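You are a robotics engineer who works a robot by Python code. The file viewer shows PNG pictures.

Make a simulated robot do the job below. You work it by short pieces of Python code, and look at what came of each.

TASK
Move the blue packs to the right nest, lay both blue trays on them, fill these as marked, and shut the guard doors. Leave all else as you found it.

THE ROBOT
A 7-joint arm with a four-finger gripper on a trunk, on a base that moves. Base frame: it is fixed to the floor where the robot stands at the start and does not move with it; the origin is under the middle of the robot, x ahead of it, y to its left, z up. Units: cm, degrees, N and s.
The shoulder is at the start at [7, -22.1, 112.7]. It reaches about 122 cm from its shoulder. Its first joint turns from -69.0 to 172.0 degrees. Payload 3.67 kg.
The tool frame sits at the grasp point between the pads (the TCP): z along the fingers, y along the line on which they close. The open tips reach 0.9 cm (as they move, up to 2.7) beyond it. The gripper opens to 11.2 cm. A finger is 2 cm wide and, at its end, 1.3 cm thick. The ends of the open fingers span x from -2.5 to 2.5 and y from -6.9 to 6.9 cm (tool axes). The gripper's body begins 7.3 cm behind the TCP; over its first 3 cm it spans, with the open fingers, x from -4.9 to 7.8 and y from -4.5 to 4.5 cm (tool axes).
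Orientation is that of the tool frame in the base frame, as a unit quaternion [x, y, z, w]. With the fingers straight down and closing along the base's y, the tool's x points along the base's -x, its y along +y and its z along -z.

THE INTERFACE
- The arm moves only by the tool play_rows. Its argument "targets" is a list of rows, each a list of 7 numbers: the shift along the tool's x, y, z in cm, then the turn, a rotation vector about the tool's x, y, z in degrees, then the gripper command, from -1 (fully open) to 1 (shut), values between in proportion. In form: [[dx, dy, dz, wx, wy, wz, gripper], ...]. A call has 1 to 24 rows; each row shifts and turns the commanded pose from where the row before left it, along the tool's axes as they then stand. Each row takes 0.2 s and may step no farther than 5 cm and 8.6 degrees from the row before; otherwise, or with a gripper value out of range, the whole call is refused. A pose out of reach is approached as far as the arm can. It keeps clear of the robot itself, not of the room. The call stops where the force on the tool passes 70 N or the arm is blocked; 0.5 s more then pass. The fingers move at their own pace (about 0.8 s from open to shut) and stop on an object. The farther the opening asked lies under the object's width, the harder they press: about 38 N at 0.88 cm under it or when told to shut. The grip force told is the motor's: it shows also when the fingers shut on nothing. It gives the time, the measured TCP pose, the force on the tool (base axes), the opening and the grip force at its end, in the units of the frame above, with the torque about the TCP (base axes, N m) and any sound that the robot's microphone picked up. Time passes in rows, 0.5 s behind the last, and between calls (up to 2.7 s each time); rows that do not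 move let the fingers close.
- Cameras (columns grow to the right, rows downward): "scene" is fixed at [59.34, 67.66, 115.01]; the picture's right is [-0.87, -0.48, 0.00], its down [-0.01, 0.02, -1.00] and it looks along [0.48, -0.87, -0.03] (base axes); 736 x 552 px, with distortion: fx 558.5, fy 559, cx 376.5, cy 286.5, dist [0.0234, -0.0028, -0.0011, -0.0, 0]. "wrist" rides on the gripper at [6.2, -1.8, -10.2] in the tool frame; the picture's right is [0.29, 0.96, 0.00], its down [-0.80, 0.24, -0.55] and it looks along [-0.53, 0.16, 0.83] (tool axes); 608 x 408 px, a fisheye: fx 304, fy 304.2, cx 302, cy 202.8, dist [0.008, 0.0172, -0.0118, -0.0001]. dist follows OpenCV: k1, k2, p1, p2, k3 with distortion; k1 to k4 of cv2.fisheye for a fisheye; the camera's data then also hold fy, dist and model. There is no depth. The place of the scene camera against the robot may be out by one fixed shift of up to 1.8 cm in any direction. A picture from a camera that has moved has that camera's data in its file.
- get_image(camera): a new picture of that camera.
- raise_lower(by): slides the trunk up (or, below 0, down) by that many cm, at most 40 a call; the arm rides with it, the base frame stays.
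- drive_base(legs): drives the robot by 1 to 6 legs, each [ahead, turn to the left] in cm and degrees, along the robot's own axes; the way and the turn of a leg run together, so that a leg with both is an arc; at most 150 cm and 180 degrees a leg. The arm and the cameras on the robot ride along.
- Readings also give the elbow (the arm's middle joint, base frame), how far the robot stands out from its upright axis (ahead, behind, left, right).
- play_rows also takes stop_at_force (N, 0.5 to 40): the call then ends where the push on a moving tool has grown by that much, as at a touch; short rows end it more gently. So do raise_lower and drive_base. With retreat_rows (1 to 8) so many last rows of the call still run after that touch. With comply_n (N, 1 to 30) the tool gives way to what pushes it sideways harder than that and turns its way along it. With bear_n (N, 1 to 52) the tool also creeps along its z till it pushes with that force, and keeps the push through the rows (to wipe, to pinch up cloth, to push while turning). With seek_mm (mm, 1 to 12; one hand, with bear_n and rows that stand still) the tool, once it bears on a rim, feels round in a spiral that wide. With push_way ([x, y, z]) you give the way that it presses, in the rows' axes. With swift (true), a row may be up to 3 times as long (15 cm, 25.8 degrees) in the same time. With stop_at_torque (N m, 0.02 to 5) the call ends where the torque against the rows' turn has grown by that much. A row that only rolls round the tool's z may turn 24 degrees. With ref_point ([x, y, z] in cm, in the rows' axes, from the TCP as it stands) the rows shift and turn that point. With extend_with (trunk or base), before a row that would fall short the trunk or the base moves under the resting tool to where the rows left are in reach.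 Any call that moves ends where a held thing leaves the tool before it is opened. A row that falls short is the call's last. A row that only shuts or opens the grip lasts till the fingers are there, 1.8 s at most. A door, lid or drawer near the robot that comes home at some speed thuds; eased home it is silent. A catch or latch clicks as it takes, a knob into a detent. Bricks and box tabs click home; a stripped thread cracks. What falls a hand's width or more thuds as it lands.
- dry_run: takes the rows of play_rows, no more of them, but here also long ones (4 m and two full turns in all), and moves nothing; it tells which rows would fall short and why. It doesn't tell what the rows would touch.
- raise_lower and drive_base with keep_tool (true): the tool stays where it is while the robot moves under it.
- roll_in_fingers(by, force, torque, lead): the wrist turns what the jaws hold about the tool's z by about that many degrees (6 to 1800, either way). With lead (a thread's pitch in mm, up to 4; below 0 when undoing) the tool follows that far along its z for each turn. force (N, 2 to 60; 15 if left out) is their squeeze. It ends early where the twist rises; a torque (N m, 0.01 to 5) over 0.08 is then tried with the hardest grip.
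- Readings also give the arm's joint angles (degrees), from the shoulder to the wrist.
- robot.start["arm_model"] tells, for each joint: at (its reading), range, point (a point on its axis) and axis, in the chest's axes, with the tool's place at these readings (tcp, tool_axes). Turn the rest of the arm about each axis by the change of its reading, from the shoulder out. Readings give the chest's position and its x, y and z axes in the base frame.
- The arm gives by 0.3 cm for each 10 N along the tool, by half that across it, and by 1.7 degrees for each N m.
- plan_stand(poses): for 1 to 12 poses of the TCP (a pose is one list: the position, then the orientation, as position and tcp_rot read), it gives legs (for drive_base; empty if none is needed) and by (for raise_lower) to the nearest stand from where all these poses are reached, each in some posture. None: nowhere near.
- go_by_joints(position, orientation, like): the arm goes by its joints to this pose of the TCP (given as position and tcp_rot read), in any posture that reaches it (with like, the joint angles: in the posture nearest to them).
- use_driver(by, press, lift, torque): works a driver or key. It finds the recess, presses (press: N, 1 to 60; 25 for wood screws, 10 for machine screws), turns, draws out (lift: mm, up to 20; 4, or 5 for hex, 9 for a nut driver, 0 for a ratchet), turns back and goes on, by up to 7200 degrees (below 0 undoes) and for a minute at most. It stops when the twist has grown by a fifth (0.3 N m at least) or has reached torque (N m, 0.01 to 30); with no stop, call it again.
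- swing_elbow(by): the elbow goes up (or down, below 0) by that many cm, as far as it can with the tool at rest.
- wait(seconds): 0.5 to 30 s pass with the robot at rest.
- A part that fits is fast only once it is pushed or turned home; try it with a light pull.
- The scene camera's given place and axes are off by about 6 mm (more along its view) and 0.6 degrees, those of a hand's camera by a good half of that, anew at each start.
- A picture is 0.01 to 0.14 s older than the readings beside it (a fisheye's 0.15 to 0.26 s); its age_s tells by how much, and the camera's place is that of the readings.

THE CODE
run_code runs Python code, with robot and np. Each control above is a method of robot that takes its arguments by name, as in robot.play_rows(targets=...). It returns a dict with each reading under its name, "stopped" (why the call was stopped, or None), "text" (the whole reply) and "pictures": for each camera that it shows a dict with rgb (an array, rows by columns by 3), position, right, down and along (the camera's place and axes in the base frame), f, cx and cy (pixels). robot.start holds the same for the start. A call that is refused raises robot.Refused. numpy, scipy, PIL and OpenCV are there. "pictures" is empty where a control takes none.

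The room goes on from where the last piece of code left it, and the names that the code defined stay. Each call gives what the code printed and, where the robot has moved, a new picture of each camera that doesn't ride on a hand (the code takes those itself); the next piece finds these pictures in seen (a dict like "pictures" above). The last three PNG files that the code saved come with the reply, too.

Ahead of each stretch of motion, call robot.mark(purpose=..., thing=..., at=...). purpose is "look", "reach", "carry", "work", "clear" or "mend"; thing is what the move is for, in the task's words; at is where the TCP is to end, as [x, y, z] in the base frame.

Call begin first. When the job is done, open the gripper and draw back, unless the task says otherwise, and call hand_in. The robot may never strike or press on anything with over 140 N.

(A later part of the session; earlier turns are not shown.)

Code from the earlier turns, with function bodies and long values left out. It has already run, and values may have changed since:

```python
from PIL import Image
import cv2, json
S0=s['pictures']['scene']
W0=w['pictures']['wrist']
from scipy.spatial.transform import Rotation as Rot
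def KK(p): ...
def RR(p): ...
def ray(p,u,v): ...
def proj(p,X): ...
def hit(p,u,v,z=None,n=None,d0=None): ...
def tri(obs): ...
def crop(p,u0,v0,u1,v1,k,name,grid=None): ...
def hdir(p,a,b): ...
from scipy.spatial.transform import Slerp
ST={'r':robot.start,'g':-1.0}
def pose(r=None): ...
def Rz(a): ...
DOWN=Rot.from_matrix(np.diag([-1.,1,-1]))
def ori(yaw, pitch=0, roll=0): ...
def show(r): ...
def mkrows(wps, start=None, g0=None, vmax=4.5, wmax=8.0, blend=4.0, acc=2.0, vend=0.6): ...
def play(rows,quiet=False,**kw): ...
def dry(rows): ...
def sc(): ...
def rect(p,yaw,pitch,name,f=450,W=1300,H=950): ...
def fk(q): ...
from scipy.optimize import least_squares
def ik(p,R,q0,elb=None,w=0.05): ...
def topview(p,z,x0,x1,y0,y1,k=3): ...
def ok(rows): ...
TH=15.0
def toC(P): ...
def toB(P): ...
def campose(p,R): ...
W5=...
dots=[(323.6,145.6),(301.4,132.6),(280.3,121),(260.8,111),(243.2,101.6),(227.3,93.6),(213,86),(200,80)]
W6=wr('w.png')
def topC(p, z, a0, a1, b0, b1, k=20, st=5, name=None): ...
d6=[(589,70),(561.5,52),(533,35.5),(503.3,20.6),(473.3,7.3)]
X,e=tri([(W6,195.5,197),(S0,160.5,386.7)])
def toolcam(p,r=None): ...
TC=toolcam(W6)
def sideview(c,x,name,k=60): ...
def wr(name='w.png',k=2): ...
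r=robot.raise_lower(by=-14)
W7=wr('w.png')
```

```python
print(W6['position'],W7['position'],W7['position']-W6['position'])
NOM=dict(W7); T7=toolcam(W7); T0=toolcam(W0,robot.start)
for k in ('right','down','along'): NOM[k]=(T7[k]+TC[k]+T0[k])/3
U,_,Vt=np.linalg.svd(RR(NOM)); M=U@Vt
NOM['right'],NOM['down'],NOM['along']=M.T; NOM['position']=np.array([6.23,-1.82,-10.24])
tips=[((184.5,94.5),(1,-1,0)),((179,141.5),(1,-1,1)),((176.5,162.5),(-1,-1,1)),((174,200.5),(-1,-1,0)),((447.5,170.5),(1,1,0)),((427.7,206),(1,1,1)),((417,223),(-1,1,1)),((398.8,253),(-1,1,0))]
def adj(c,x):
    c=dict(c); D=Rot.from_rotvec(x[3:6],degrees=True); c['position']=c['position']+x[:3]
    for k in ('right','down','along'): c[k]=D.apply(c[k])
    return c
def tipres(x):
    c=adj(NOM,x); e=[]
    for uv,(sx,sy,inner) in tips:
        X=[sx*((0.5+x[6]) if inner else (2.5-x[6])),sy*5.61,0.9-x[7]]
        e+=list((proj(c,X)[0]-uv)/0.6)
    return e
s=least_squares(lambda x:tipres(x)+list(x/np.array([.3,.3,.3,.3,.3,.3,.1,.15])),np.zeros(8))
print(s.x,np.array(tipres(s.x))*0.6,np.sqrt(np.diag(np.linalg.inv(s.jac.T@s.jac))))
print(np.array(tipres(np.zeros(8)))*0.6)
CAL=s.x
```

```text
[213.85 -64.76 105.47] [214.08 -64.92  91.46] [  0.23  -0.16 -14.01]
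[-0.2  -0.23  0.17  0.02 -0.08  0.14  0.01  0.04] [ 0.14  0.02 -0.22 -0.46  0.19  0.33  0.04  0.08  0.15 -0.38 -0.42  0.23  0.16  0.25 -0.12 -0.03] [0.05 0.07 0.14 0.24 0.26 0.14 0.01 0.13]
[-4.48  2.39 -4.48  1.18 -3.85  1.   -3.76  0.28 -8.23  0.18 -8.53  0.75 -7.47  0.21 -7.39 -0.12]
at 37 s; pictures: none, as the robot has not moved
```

```python
MC=adj(NOM,CAL)
def cam(p,wt=0.5):
    # calibrated hand camera; tool pose = mean of the reading and the pose implied by the picture's data
    Rc=Rot.from_matrix(RR(p)@RR(NOM).T); Pc=p['position']-Rc.apply(NOM['position'])
    if 'tcp' in p:
        P,R=p['tcp']; Pc=Pc*(1-wt)+P*wt; Rc=Slerp([0,1],Rot.concatenate([Rc,R]))(wt)
    c=dict(p); c['position']=Pc+Rc.apply(MC['position'])
    for k in ('right','down','along'): c[k]=Rc.apply(MC[k])
    c['P']=Pc; c['R']=Rc
    return c
def G(gap): return float(np.clip(1-2*gap/11.2,-1,1))
def O(tilt=0,yaw=0,pitch=0): return ori(TH+yaw,pitch,tilt)   # tilt>0: finger tips lean toward +b (front)
def cs(r=None):
    P,R=pose(r); e=(Rz(-TH)*R*DOWN.inv()).as_euler('xyz',degrees=True); print('  cell',toC(P),'tilt,-pitch,yaw',e,'elbow',toC((r or ST['r'])['elbow']))
tp=toB([117.2,-32.4,57])
rows=mkrows([(toB([116,-34,66]),O(-4),G(6.2)),(tp,O(),G(5.8))])
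if ok(rows):
    robot.mark(purpose='reach',thing='blue pack',at=tp.tolist())
    r=play(rows); cs(); W8=wr('w.png'); print(toC(cam(W8,0)['P']),toC(cam(W8,1)['P']))
    topC(cam(W8),46.3,100,135,-55,-15,25,name='a.png')
```

```text
t 39.2 stop None p [224.54, -51.94, 56.85] F [-0.4, 0.9, 0.4] M [0.0, 0.01, -0.04] gap 5.73 0.1 
   q [125.2, 24.5, 7.7, 116.2, -69.5, -21.8, 6.2] elb [205.86, -55.46, 122.95] base [187.11, 6.23, -31.3] out [68.9, 28.0, 30.0, 51.9] trunk [-43.6, 40.4]
   > joints allow a turn about the tool's z of: [290.0, -180.0]
  cell [117.16 -32.36  56.85] tilt,-pitch,yaw [ 0.13  0.1  -0.3 ] elbow [ 98.2  -30.93 122.95]
[117.05 -32.3   56.93] [117.16 -32.36  56.85]
at 39 s; pictures: scene, w.png, a.png
```

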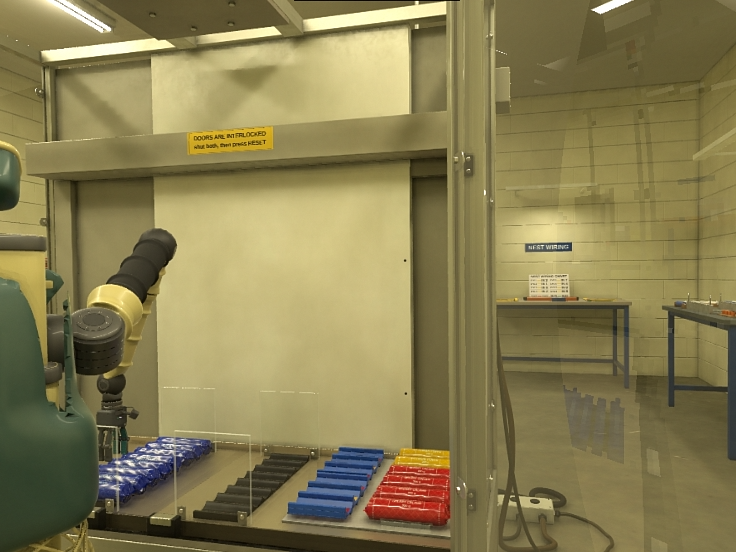

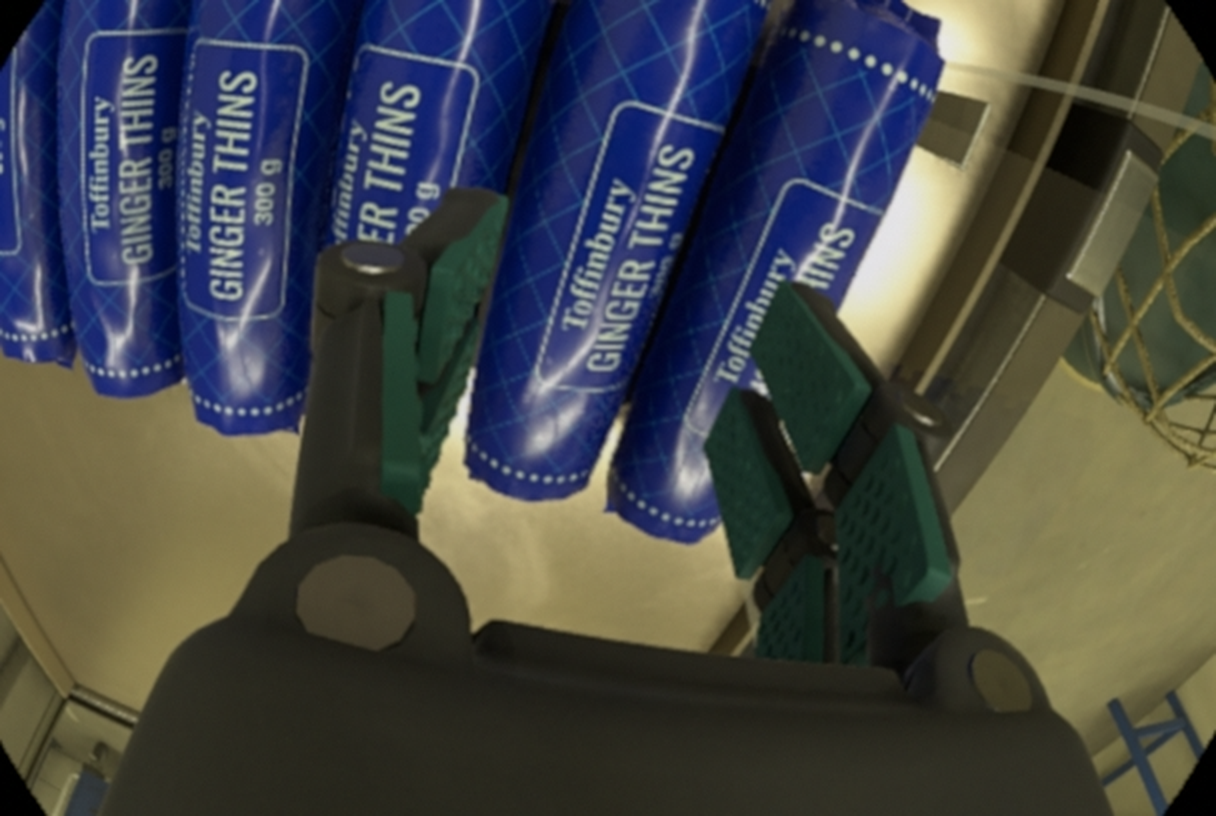

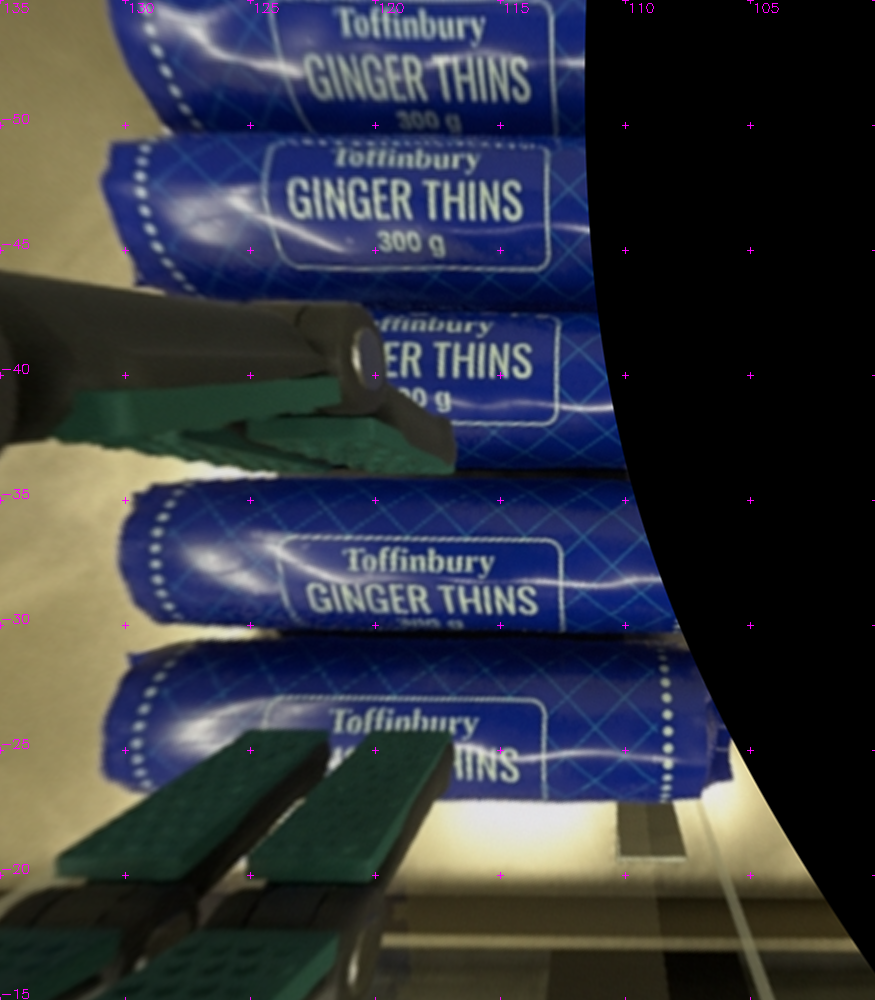

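```python
def strip(c,z,a0,a1,b0,b1,db=0.02):
    A=np.linspace(a0,a1,25); B=np.arange(b0,b1,db); X,Y=np.meshgrid(A,B)
    m=proj(c,toB(np.stack([X,Y,np.full_like(X,z)],-1).reshape(-1,3))).reshape(X.shape+(2,)).astype(np.float32)
    return B,cv2.remap(c['rgb'],m[...,0],m[...,1],cv2.INTER_LINEAR).astype(float).mean(1)
def plot(curves,name,x0,x1,k=22):
    im=np.full((260*len(curves),int((x1-x0)*k),3),255,np.uint8)
    for j,(B,I) in enumerate(curves):
        for x in range(int(x0),int(x1)+1):
            cv2.line(im,(int((x-x0)*k),260*j),(int((x-x0)*k),260*j+255),(200,200,200) if x%5 else (120,120,120))
            if x%5==0: cv2.putText(im,str(x),(int((x-x0)*k),260*j+12),0,0.45,(0,0,0))
        for ch,col in enumerate([(255,0,0),(0,160,0),(0,0,255)]):
            cv2.polylines(im,[np.c_[(B-x0)*k,260*j+255-I[:,ch]].astype(np.int32)],False,col)
    Image.fromarray(im).save(name)
c6,c7,c8=cam(W6),cam(W7),cam(W8)
for c in (c6,c7,c8): print(toC(c['position']))
im=np.hstack([topC(c,46.3,104,132,-58,-20,22,st=2) for c in (c7,c8)]); Image.fromarray(im).save('a.png')
plot([strip(c7,46.3,125.5,127,-80,-20),strip(c7,46.3,107.5,109,-80,-20),strip(c8,46.3,124.5,126.5,-80,-20),strip(c8,46.3,112,116,-80,-20)],'b.png',-80,-20)
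```

```text
[103.79 -42.38 105.3 ]
[103.9  -42.48  91.4 ]
[111.09 -34.38  66.96]
at 39 s; pictures: a.png, b.png
```

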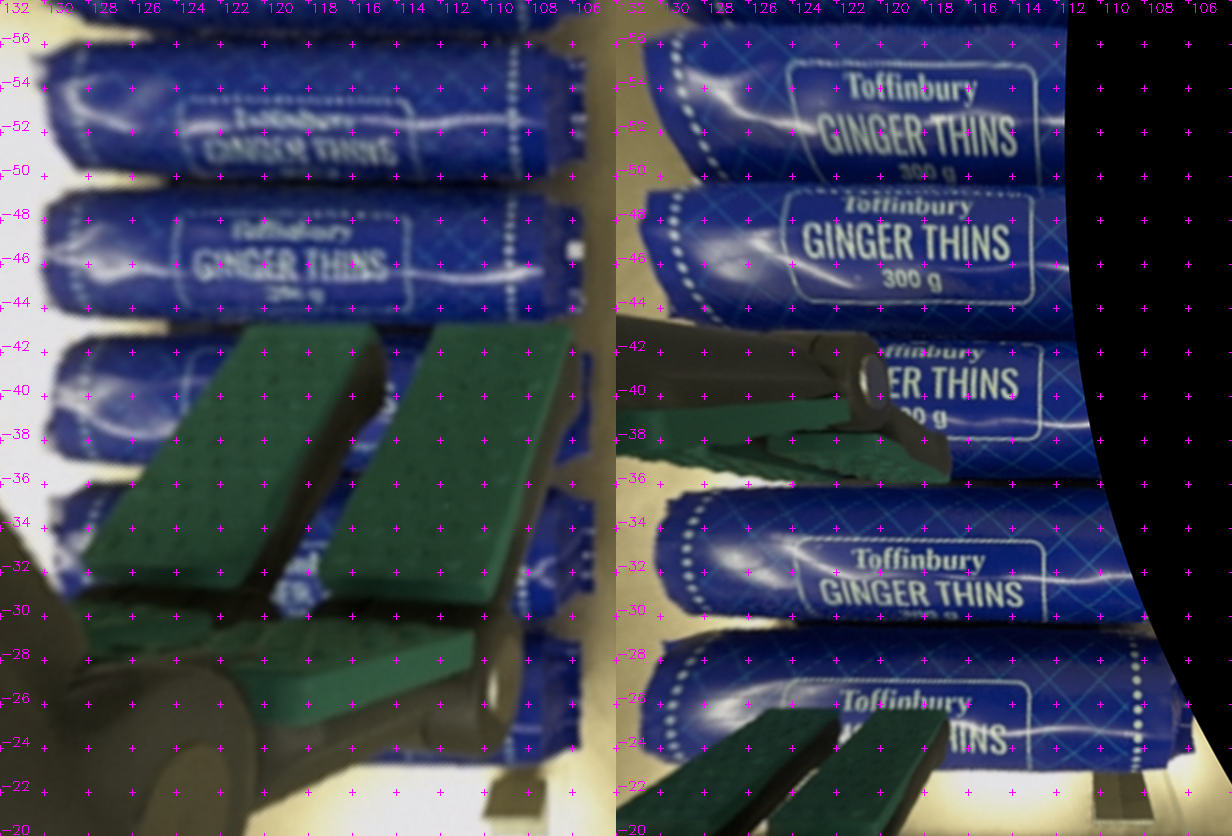

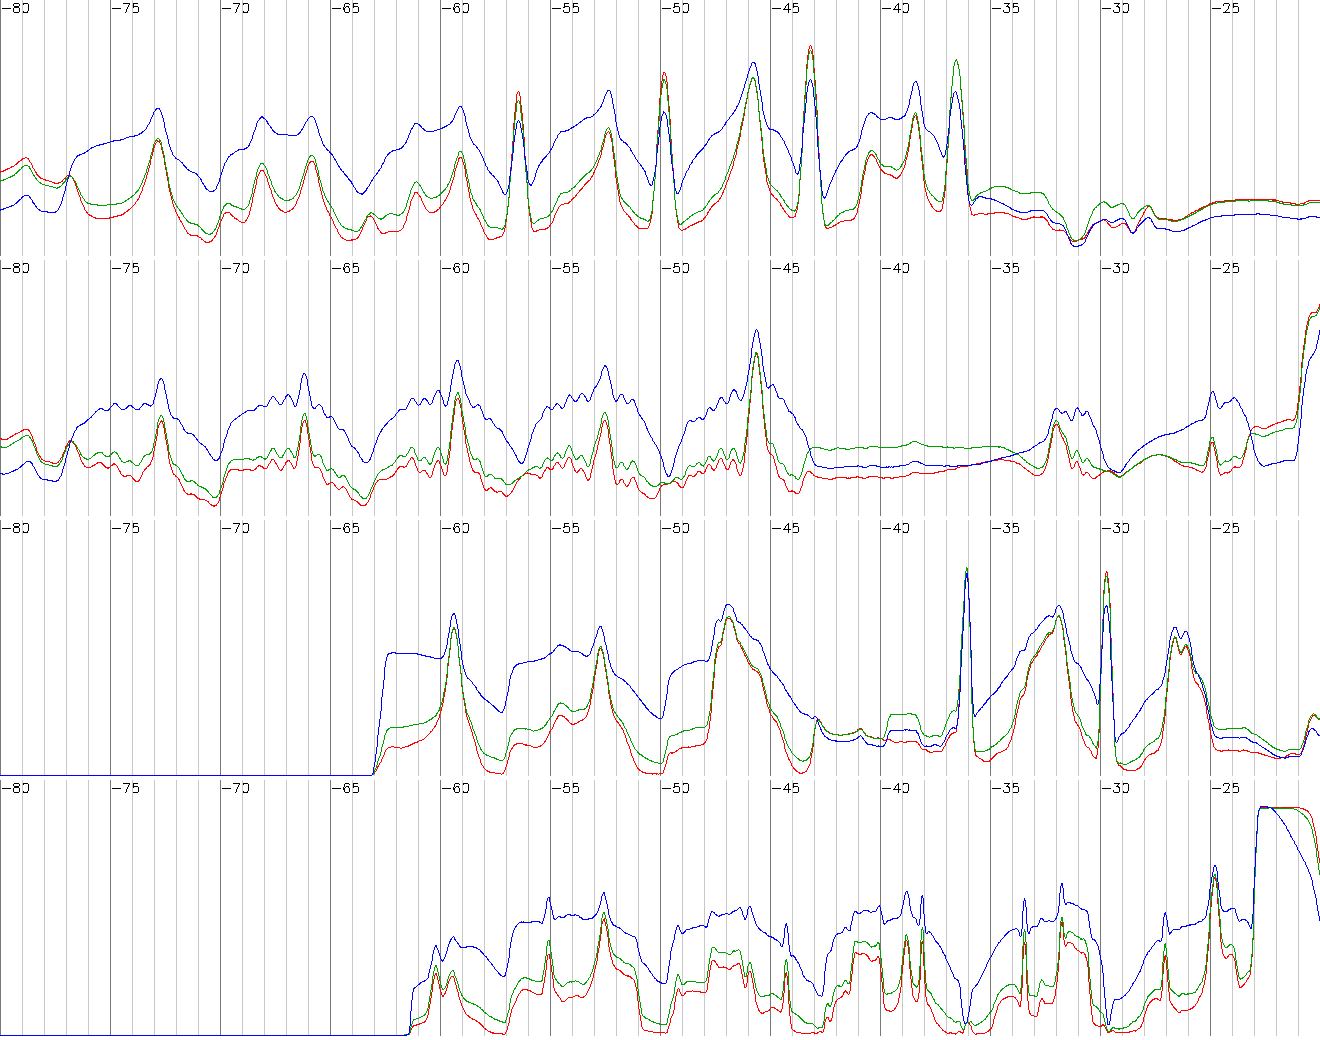

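```python
robot.mark(purpose='reach',thing='blue pack',at=toB([117.4,-32.87,48.0]).tolist())
rows=mkrows([(toB([117.4,-32.87,52]),O(),G(5.4),2.0),(toB([117.4,-32.87,50.2]),O(),G(5.4),0.6),(toB([117.4,-32.87,49.3]),O(),G(6.1),0.3),(toB([117.4,-32.87,48.0]),O(),G(6.15),0.3)],blend=0,vend=0.3)
print(len(rows))
r=play(rows,stop_at_force=14); cs(); W9=wr('w.png')
```

```text
14
t 43.8 stop stopped in row 13: the force on the tool changed by as much as was asked; the commanded pose now lies on the row's line, as far along as the tool got p [224.85, -52.28, 49.16] F [0.5, 0.8, 1.9] M [0.03, 0.04, -0.03] gap 6.03 0.0 
   q [116.6, 19.8, 5.5, 111.2, -72.6, -14.5, 10.6] elb [211.65, -54.65, 117.31] base [187.11, 6.22, -31.3] out [69.1, 28.0, 30.0, 47.5] trunk [-43.5, 40.5]
   > joints allow a turn about the tool's z of: [290.0, -190.0]
   > stopped in row 13: the force on the tool changed by as much as was asked; the commanded pose now lies on the row's line, as far along as the tool got
  cell [117.37 -32.77  49.16] tilt,-pitch,yaw [-0.01 -0.11 -0.07] elbow [104.   -31.65 117.31]
at 44 s; pictures: scene, w.png
```

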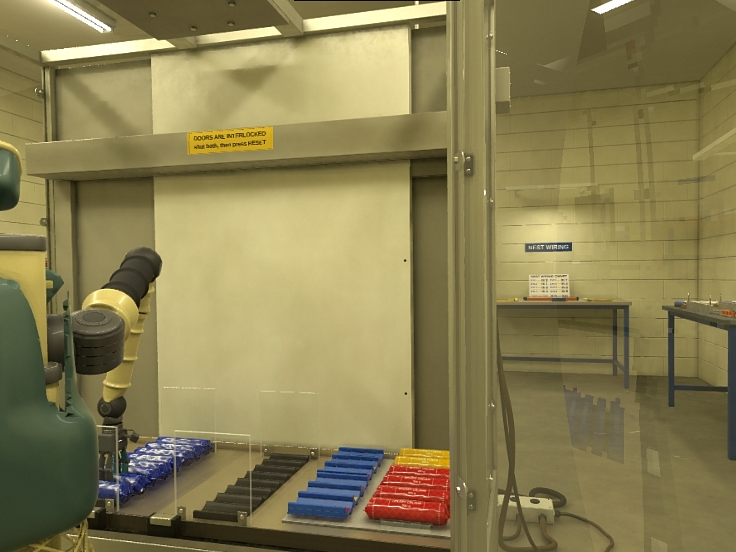

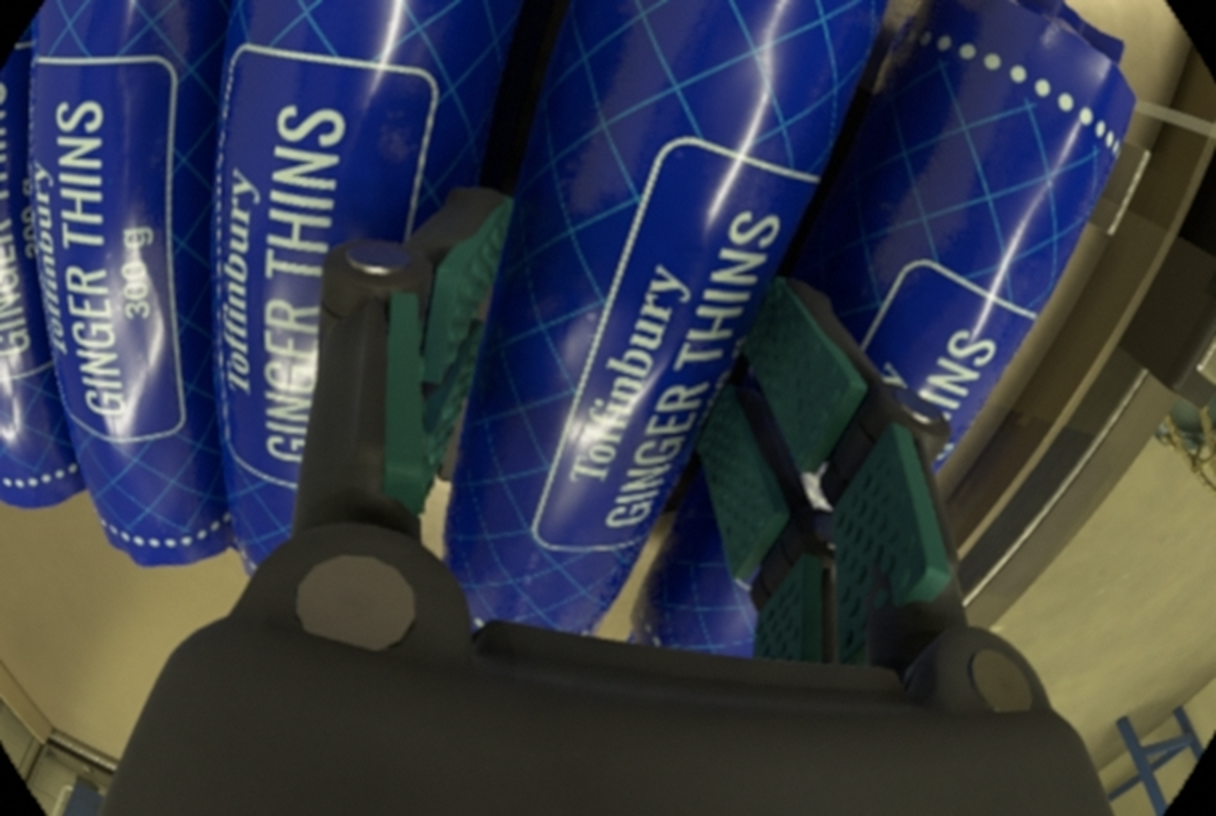

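```python
c9=cam(W9); print(toC(c9['position']),toC(c9['P']))
crop(W9,200,60,480,300,5,'a.png',10); crop(W8,200,60,480,300,5,'b.png',10)
topC(c9,45.9,106,132,-46,-18,36,st=2,name='c.png')
```

```text
[111.3  -34.83  59.26] [117.34 -32.8   49.19]
at 44 s; pictures: a.png, b.png, c.png
```

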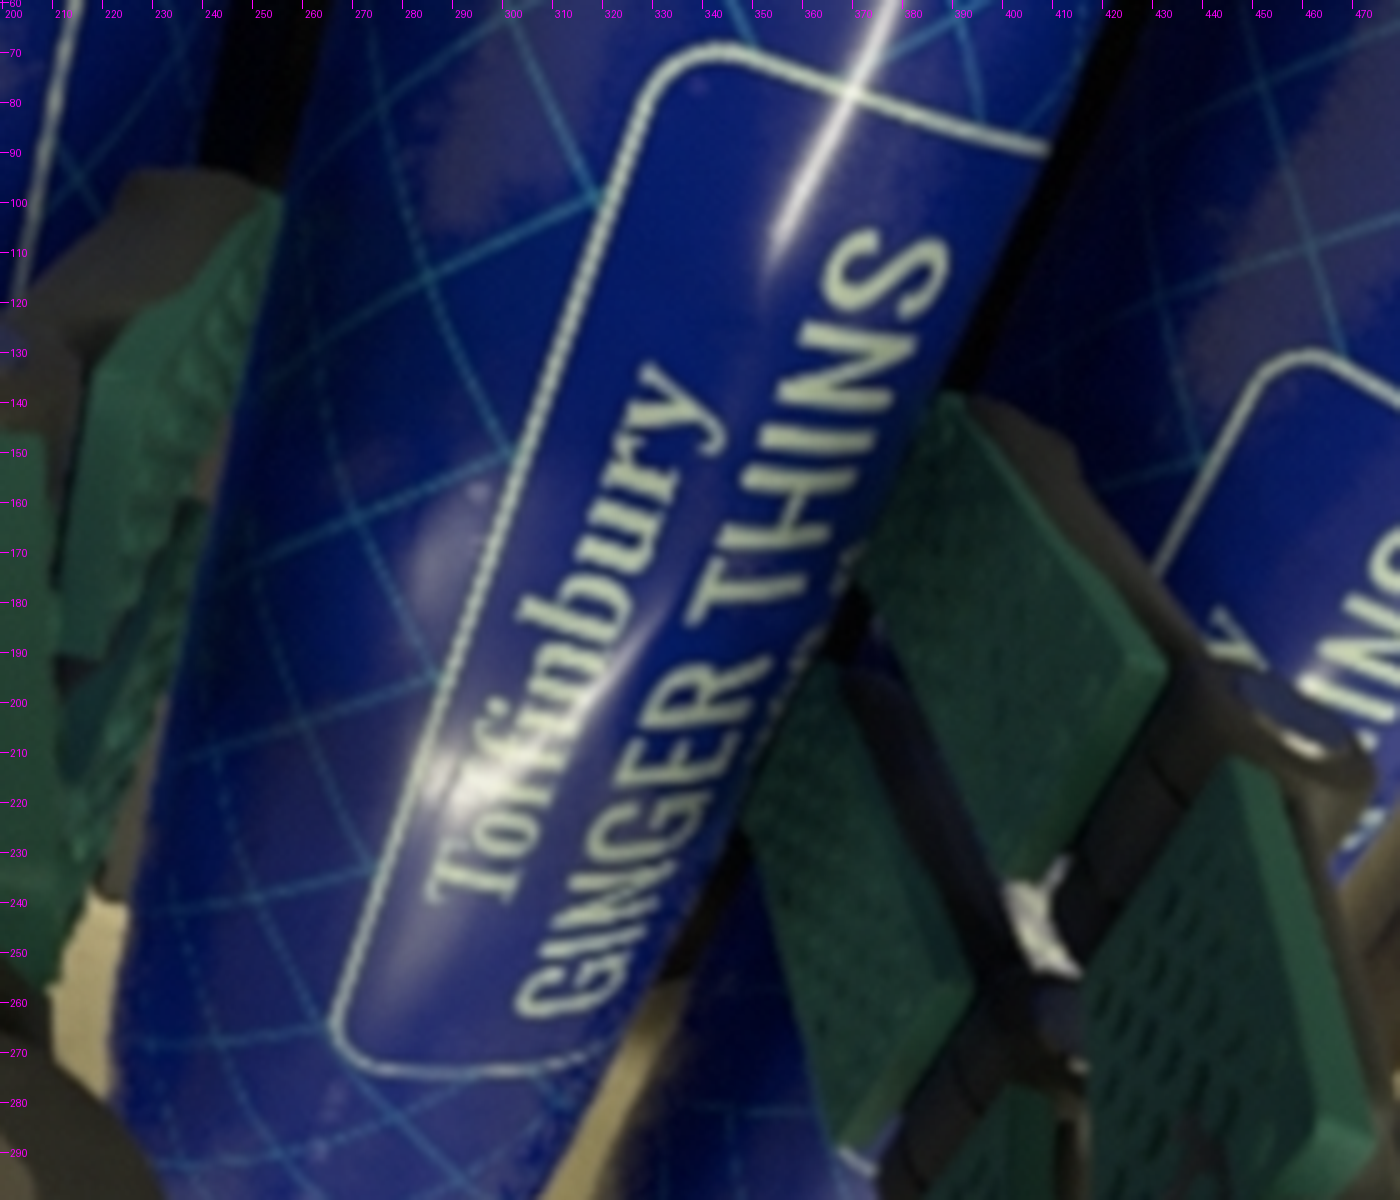

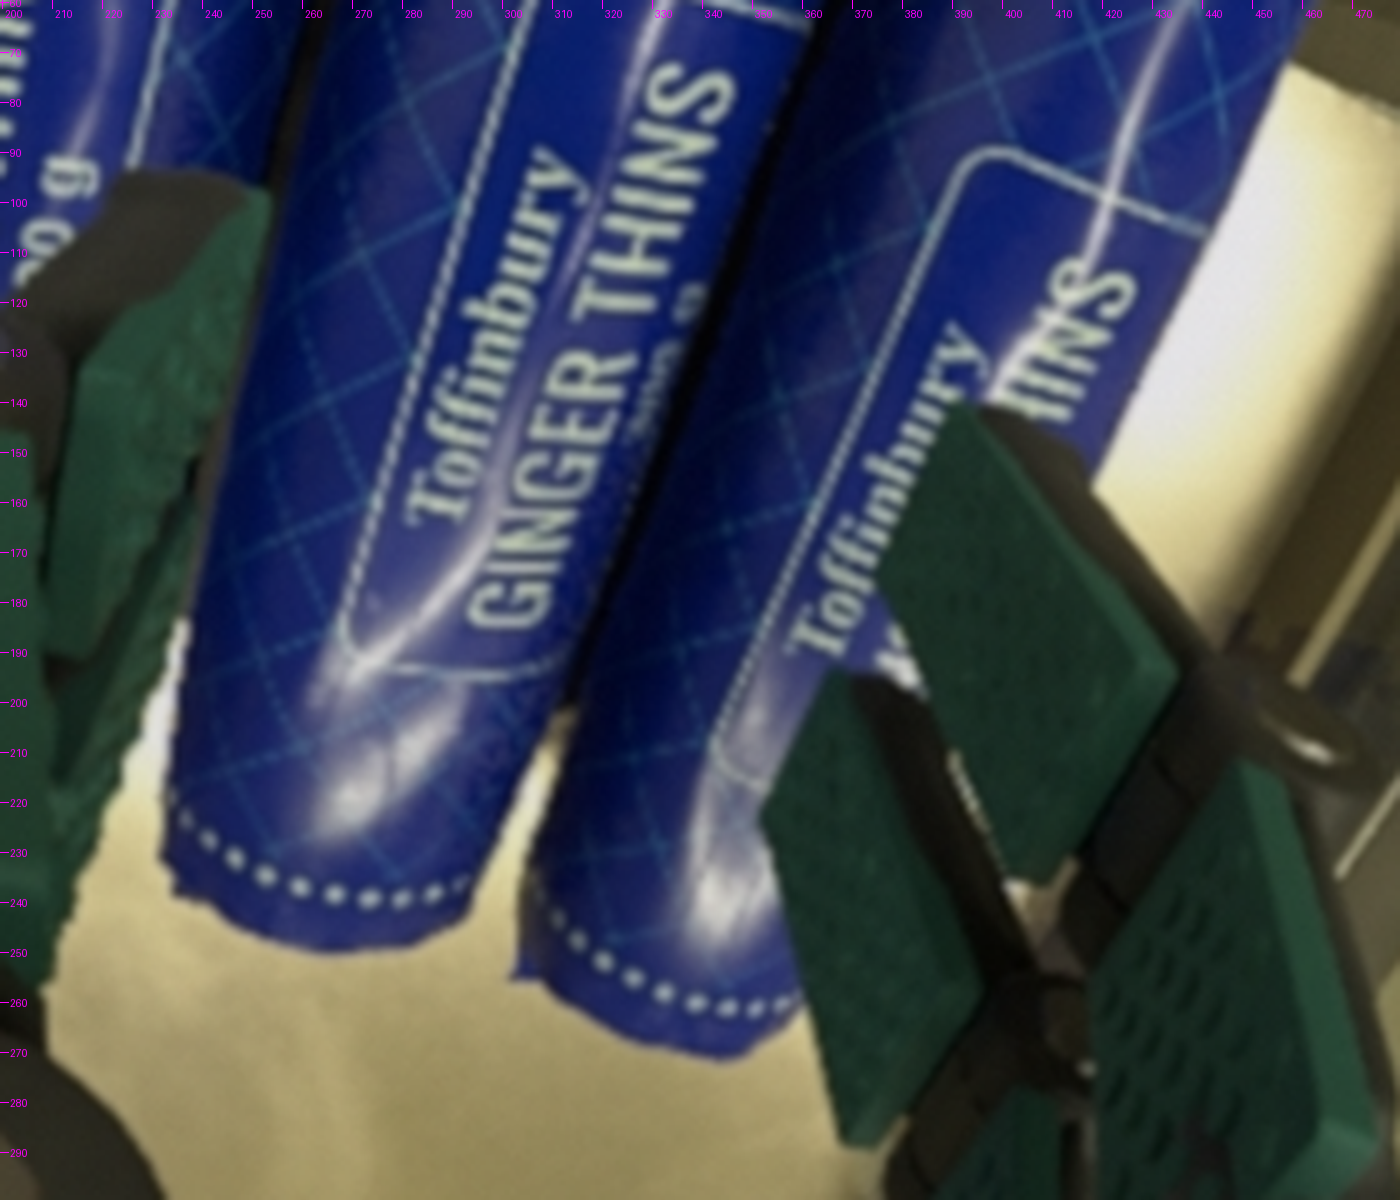

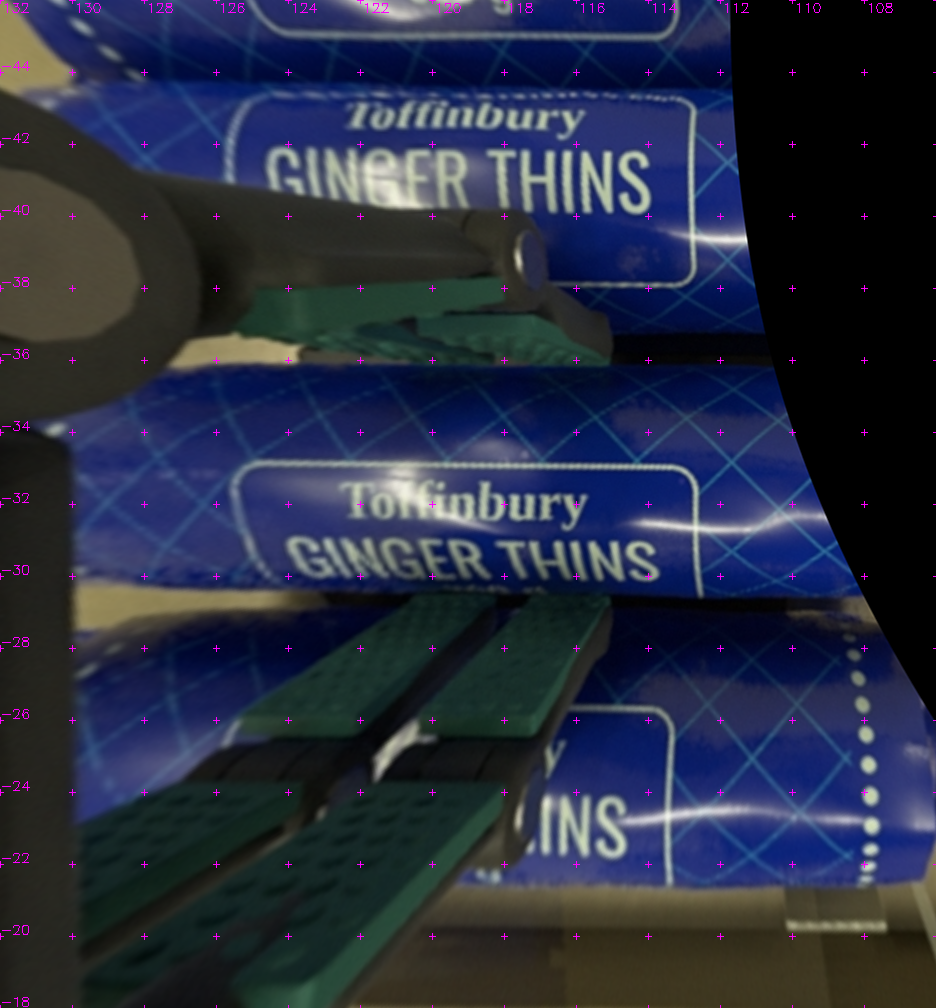

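```python
def still(n,g=None): return [[0,0,0,0,0,0,ST['g'] if g is None else g]]*n
robot.mark(purpose='reach',thing='blue pack',at=pose()[0].tolist())
r=play([[0,0,0.15,0,0,0,G(4.6)]]+still(2,G(4.6))); cs()
robot.mark(purpose='carry',thing='blue pack',at=(pose()[0]+[0,0,4]).tolist())
r=play(mkrows([(pose()[0]+[0,0,4.0],None,None,1.5)])+still(2)); cs(); W10=wr('w.png')
```

```text
t 44.9 stop None p [224.84, -52.33, 49.21] F [-1.1, 1.3, 3.8] M [0.13, -0.42, 0.05] gap 5.87 37.8 
   q [116.6, 20.1, 5.7, 111.2, -72.5, -14.7, 10.3] elb [211.25, -54.71, 117.44] base [187.1, 6.23, -31.3] out [69.1, 28.0, 30.0, 47.7] trunk [-43.5, 40.5]
   > mean force: [-0.99, 1.37, 5.17]
   > joints allow a turn about the tool's z of: [290.0, -190.0]
  cell [117.34 -32.82  49.21] tilt,-pitch,yaw [ 0.11 -0.01 -0.07] elbow [103.6  -31.6  117.44]
t 46.6 stop None p [224.8, -52.55, 52.86] F [0.4, -0.3, -3.7] M [0.02, -0.01, 0.0] gap 5.87 37.1 
   q [120.9, 21.9, 6.3, 113.6, -70.3, -17.6, 7.5] elb [209.18, -55.04, 120.74] base [187.11, 6.23, -31.3] out [69.2, 28.0, 30.0, 49.5] trunk [-43.5, 40.5]
   > mean force: [-0.13, -0.02, -2.79]
   > joints allow a turn about the tool's z of: [290.0, -180.0]
  cell [117.25 -33.02  52.86] tilt,-pitch,yaw [-0.01 -0.11 -0.07] elbow [101.52 -31.38 120.74]
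at 47 s; pictures: scene, w.png
```

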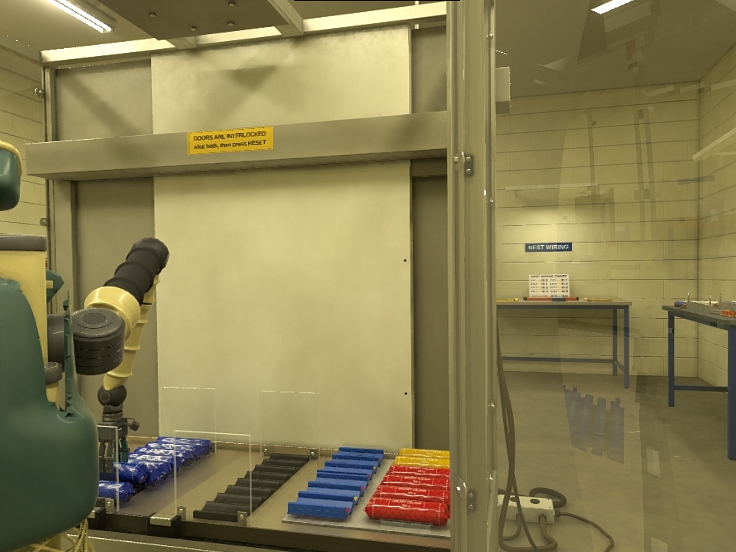

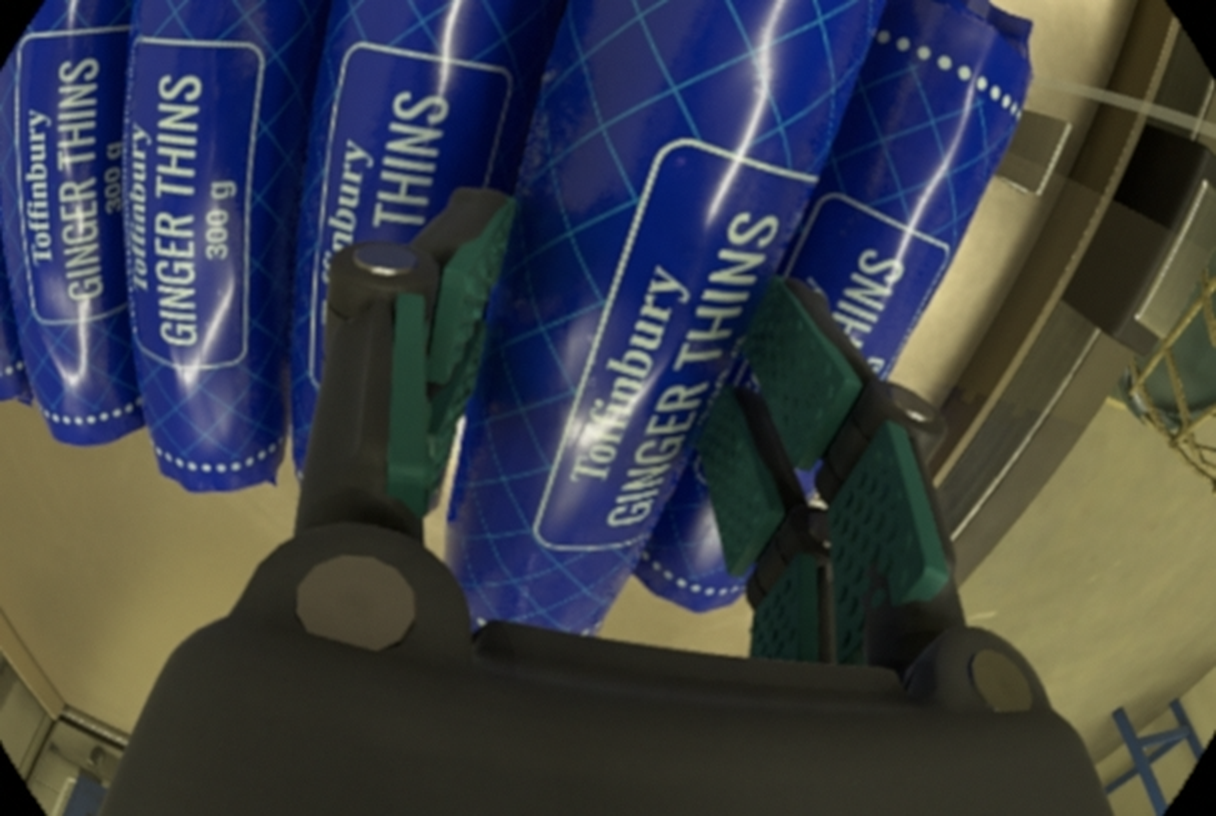

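```python
tp=toB([73.4,-28.0,54.0])
rows=mkrows([(toB([115,-33,57]),O(0),None),(toB([77,-30,57]),O(10),None),(tp,O(10),None,2.0)],blend=3,acc=1.5)
if ok(rows):
    robot.mark(purpose='carry',thing='blue pack',at=toB([73.4,-26.7,49.3]).tolist())
    r=play(rows); cs(); W11=wr('w.png'); c=cam(W11); print(toC(c['position']))
    topC(c,43.5,56,90,-60,-14,24,st=2,name='a.png')
```

```text
t 49.9 stop None p [181.08, -59.11, 54.04] F [0.0, 0.2, -2.5] M [-0.01, -0.01, 0.06] gap 5.87 37.8 
   q [153.2, 54.0, -43.7, 126.3, -69.9, -16.3, -39.5] elb [172.1, -61.65, 123.24] base [187.1, 6.23, -31.3] out [36.8, 28.0, 30.0, 74.6] trunk [-43.5, 40.5]
   > joints allow a turn about the tool's z of: [350.0, -140.0]
  cell [ 73.32 -28.04  54.04] tilt,-pitch,yaw [ 9.95 -0.08  0.46] elbow [ 63.99 -28.17 123.24]
[ 67.31 -31.87  63.64]
at 50 s; pictures: scene, w.png, a.png
```

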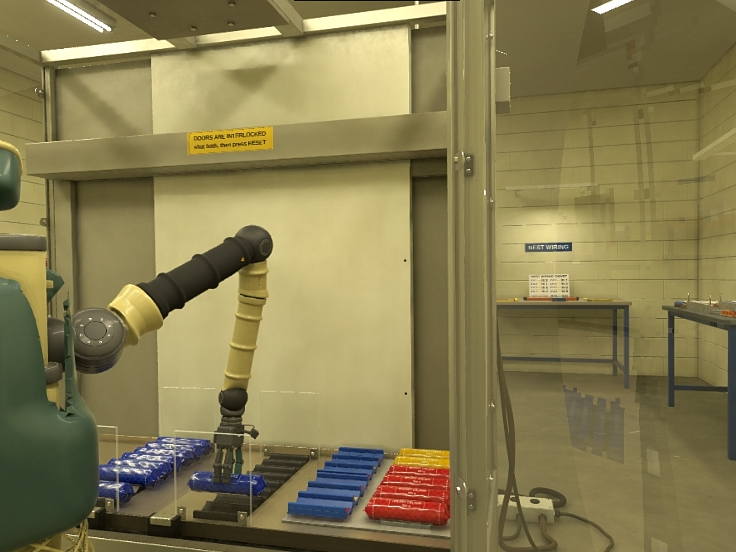

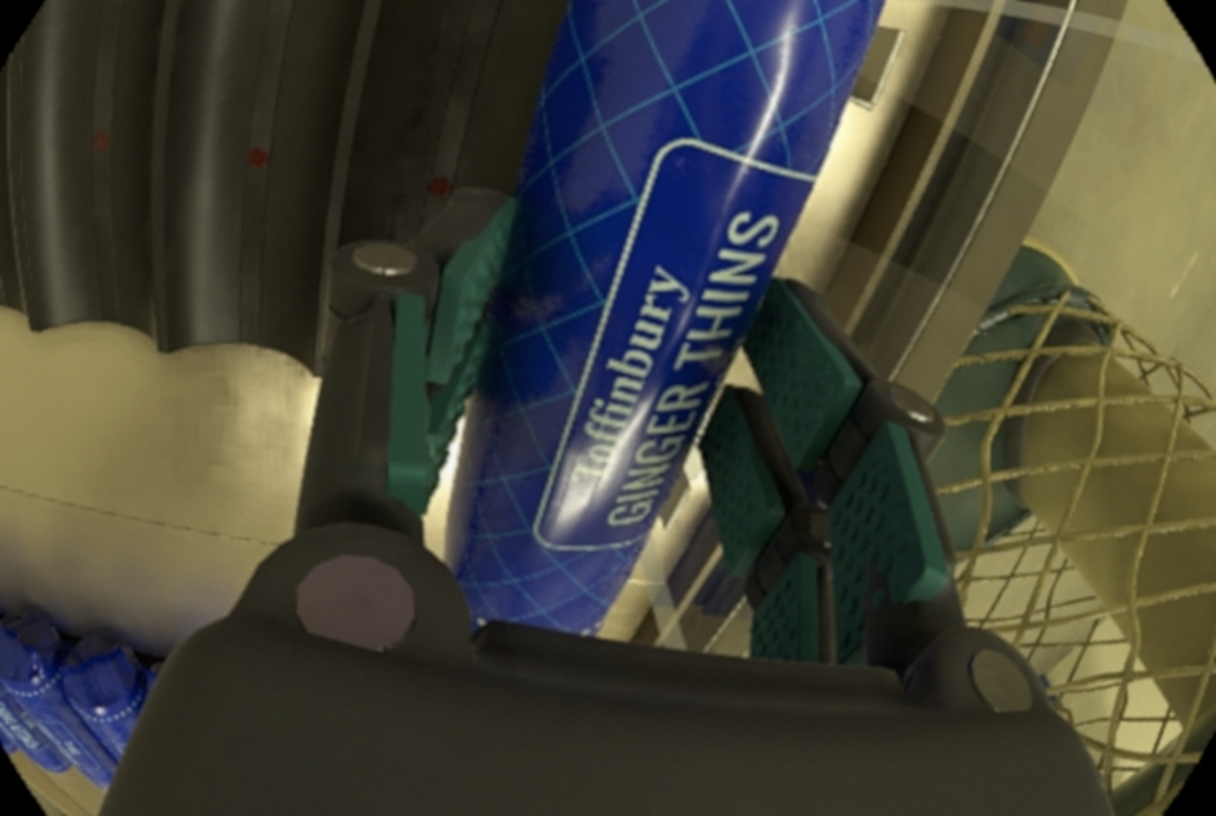

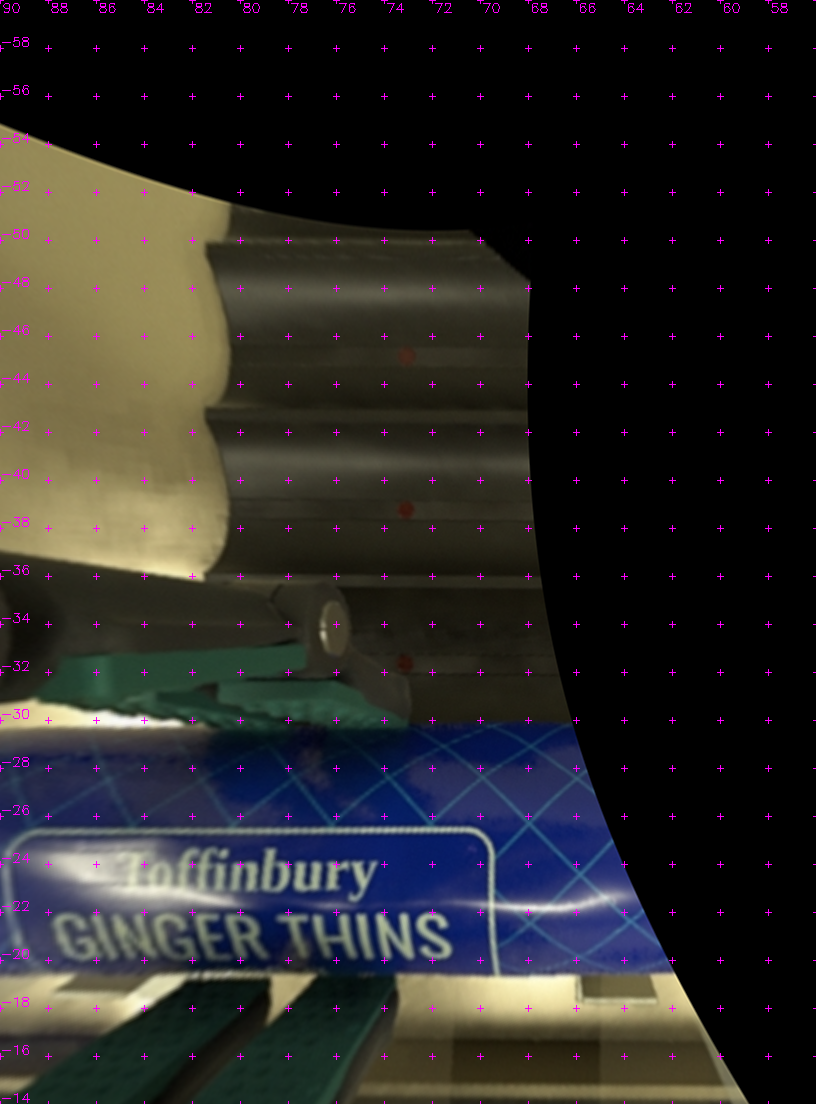

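```python
YW=-0.5
def ax(t): return np.array([0,np.sin(np.radians(t)),-np.cos(np.radians(t))])
ctr=np.array([73.3,-25.72,45.8]); t=10
robot.mark(purpose='carry',thing='blue pack',at=toB(ctr-3.15*ax(t)).tolist())
rows=mkrows([(toB(ctr-4.6*ax(t)),O(t,YW),None,2.0),(toB(ctr-2.7*ax(t)),O(t,YW),None,0.4)],blend=0,vend=0.4)
r=play(rows,stop_at_force=4); cs(); W12=wr('w.png')
```

```text
t 53.0 stop stopped in row 8: the force on the tool changed by as much as was asked; the commanded pose now lies on the row's line, as far along as the tool got p [180.7, -57.54, 49.09] F [-0.9, -0.2, -2.1] M [-0.05, -0.04, -0.02] gap 5.82 38.2 
   q [138.3, 52.7, -37.6, 125.0, -76.9, -6.6, -29.4] elb [178.31, -64.3, 118.83] base [187.11, 6.22, -31.3] out [37.6, 28.0, 30.0, 73.7] trunk [-43.7, 40.3]
   > joints allow a turn about the tool's z of: [350.0, -230.0]
   > stopped in row 8: the force on the tool changed by as much as was asked; the commanded pose now lies on the row's line, as far along as the tool got
  cell [ 73.36 -26.43  49.09] tilt,-pitch,yaw [10.05 -0.12 -0.48] elbow [ 69.3  -32.34 118.83]
at 53 s; pictures: scene, w.png
```

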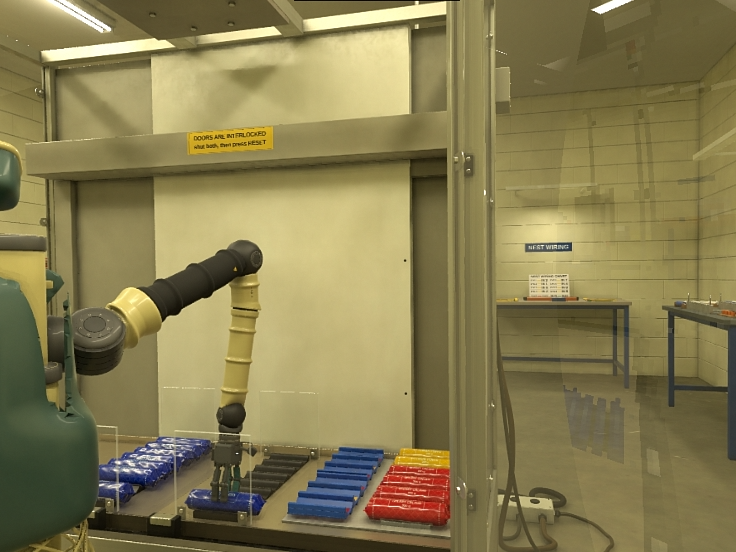

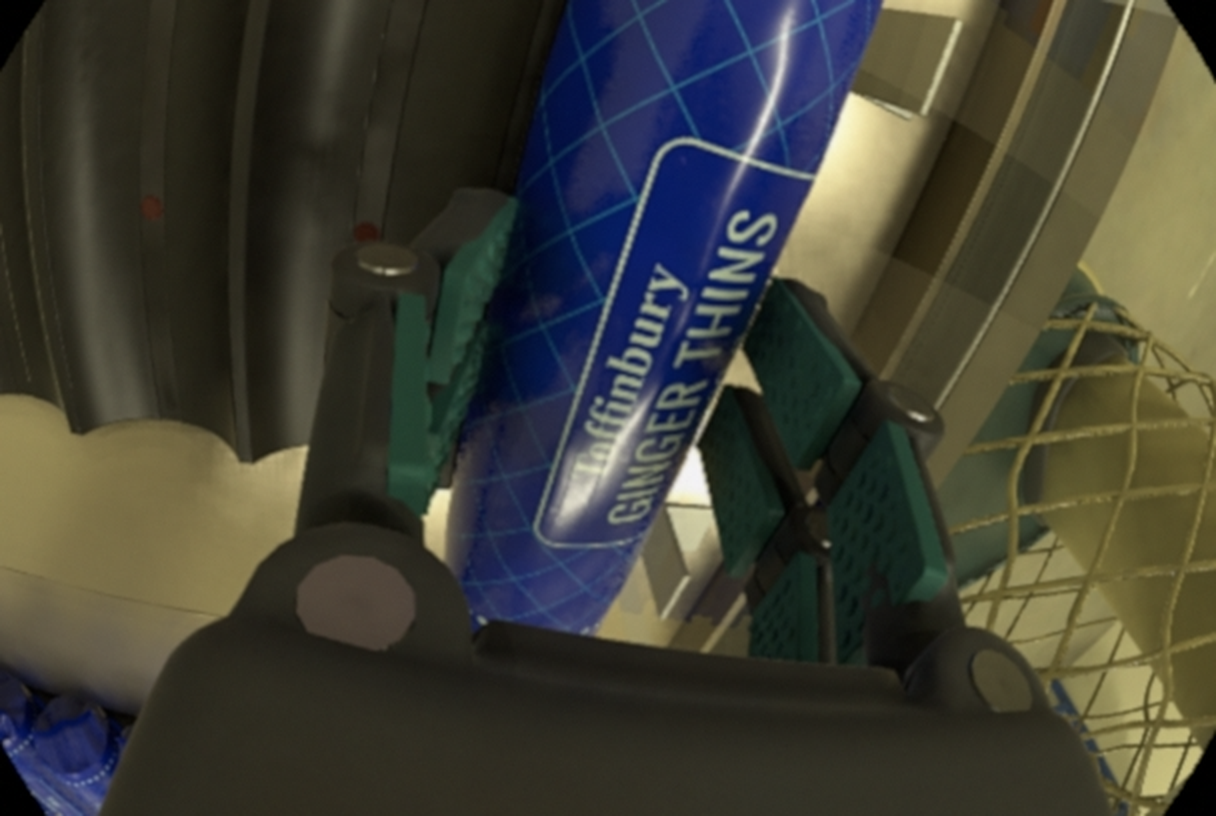

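```python
def T(ctr,t,d): return toB(np.array(ctr,float)-d*ax(t))
def letgo(gap=6.6,thing='blue pack'):
    robot.mark(purpose='clear',thing=thing,at=pose()[0].tolist())
    return play([[0,0,0,0,0,0,G(gap)]],quiet=True)
r=letgo()
L0=[117.8,-26.35,45.85]
P=toC(pose()[0])
rows=mkrows([(toB(P-6*ax(10)),None,G(6.6),3.0),(toB([82,-29,56.5]),None,G(6.7)),(toB([112,-29,56.5]),O(10,YW),G(6.7)),(T(L0,10,8),O(10,YW),G(6.7),2.5)],blend=2.5)
if ok(rows):
    robot.mark(purpose='reach',thing='blue pack',at=T(L0,10,2.7).tolist())
    r=play(rows); cs(); W13=wr('w.png'); c=cam(W13); print(toC(c['position']))
    topC(c,45.85,104,134,-50,-14,28,st=2,name='a.png')
```

```text
t 57.3 stop None p [223.96, -47.2, 53.41] F [0.2, -0.6, -0.2] M [-0.01, -0.01, -0.02] gap 6.58 0.1 
   q [119.7, 26.7, 11.6, 114.6, -54.9, -22.8, -7.6] elb [206.26, -57.72, 119.07] base [187.1, 6.22, -31.3] out [68.6, 28.0, 30.0, 53.7] trunk [-43.7, 40.3]
   > joints allow a turn about the tool's z of: [290.0, -180.0]
  cell [117.82 -27.64  53.41] tilt,-pitch,yaw [10.08  0.1  -0.46] elbow [ 98.   -33.22 119.07]
[111.79 -31.29  63.05]
at 57 s; pictures: scene, w.png, a.png
```

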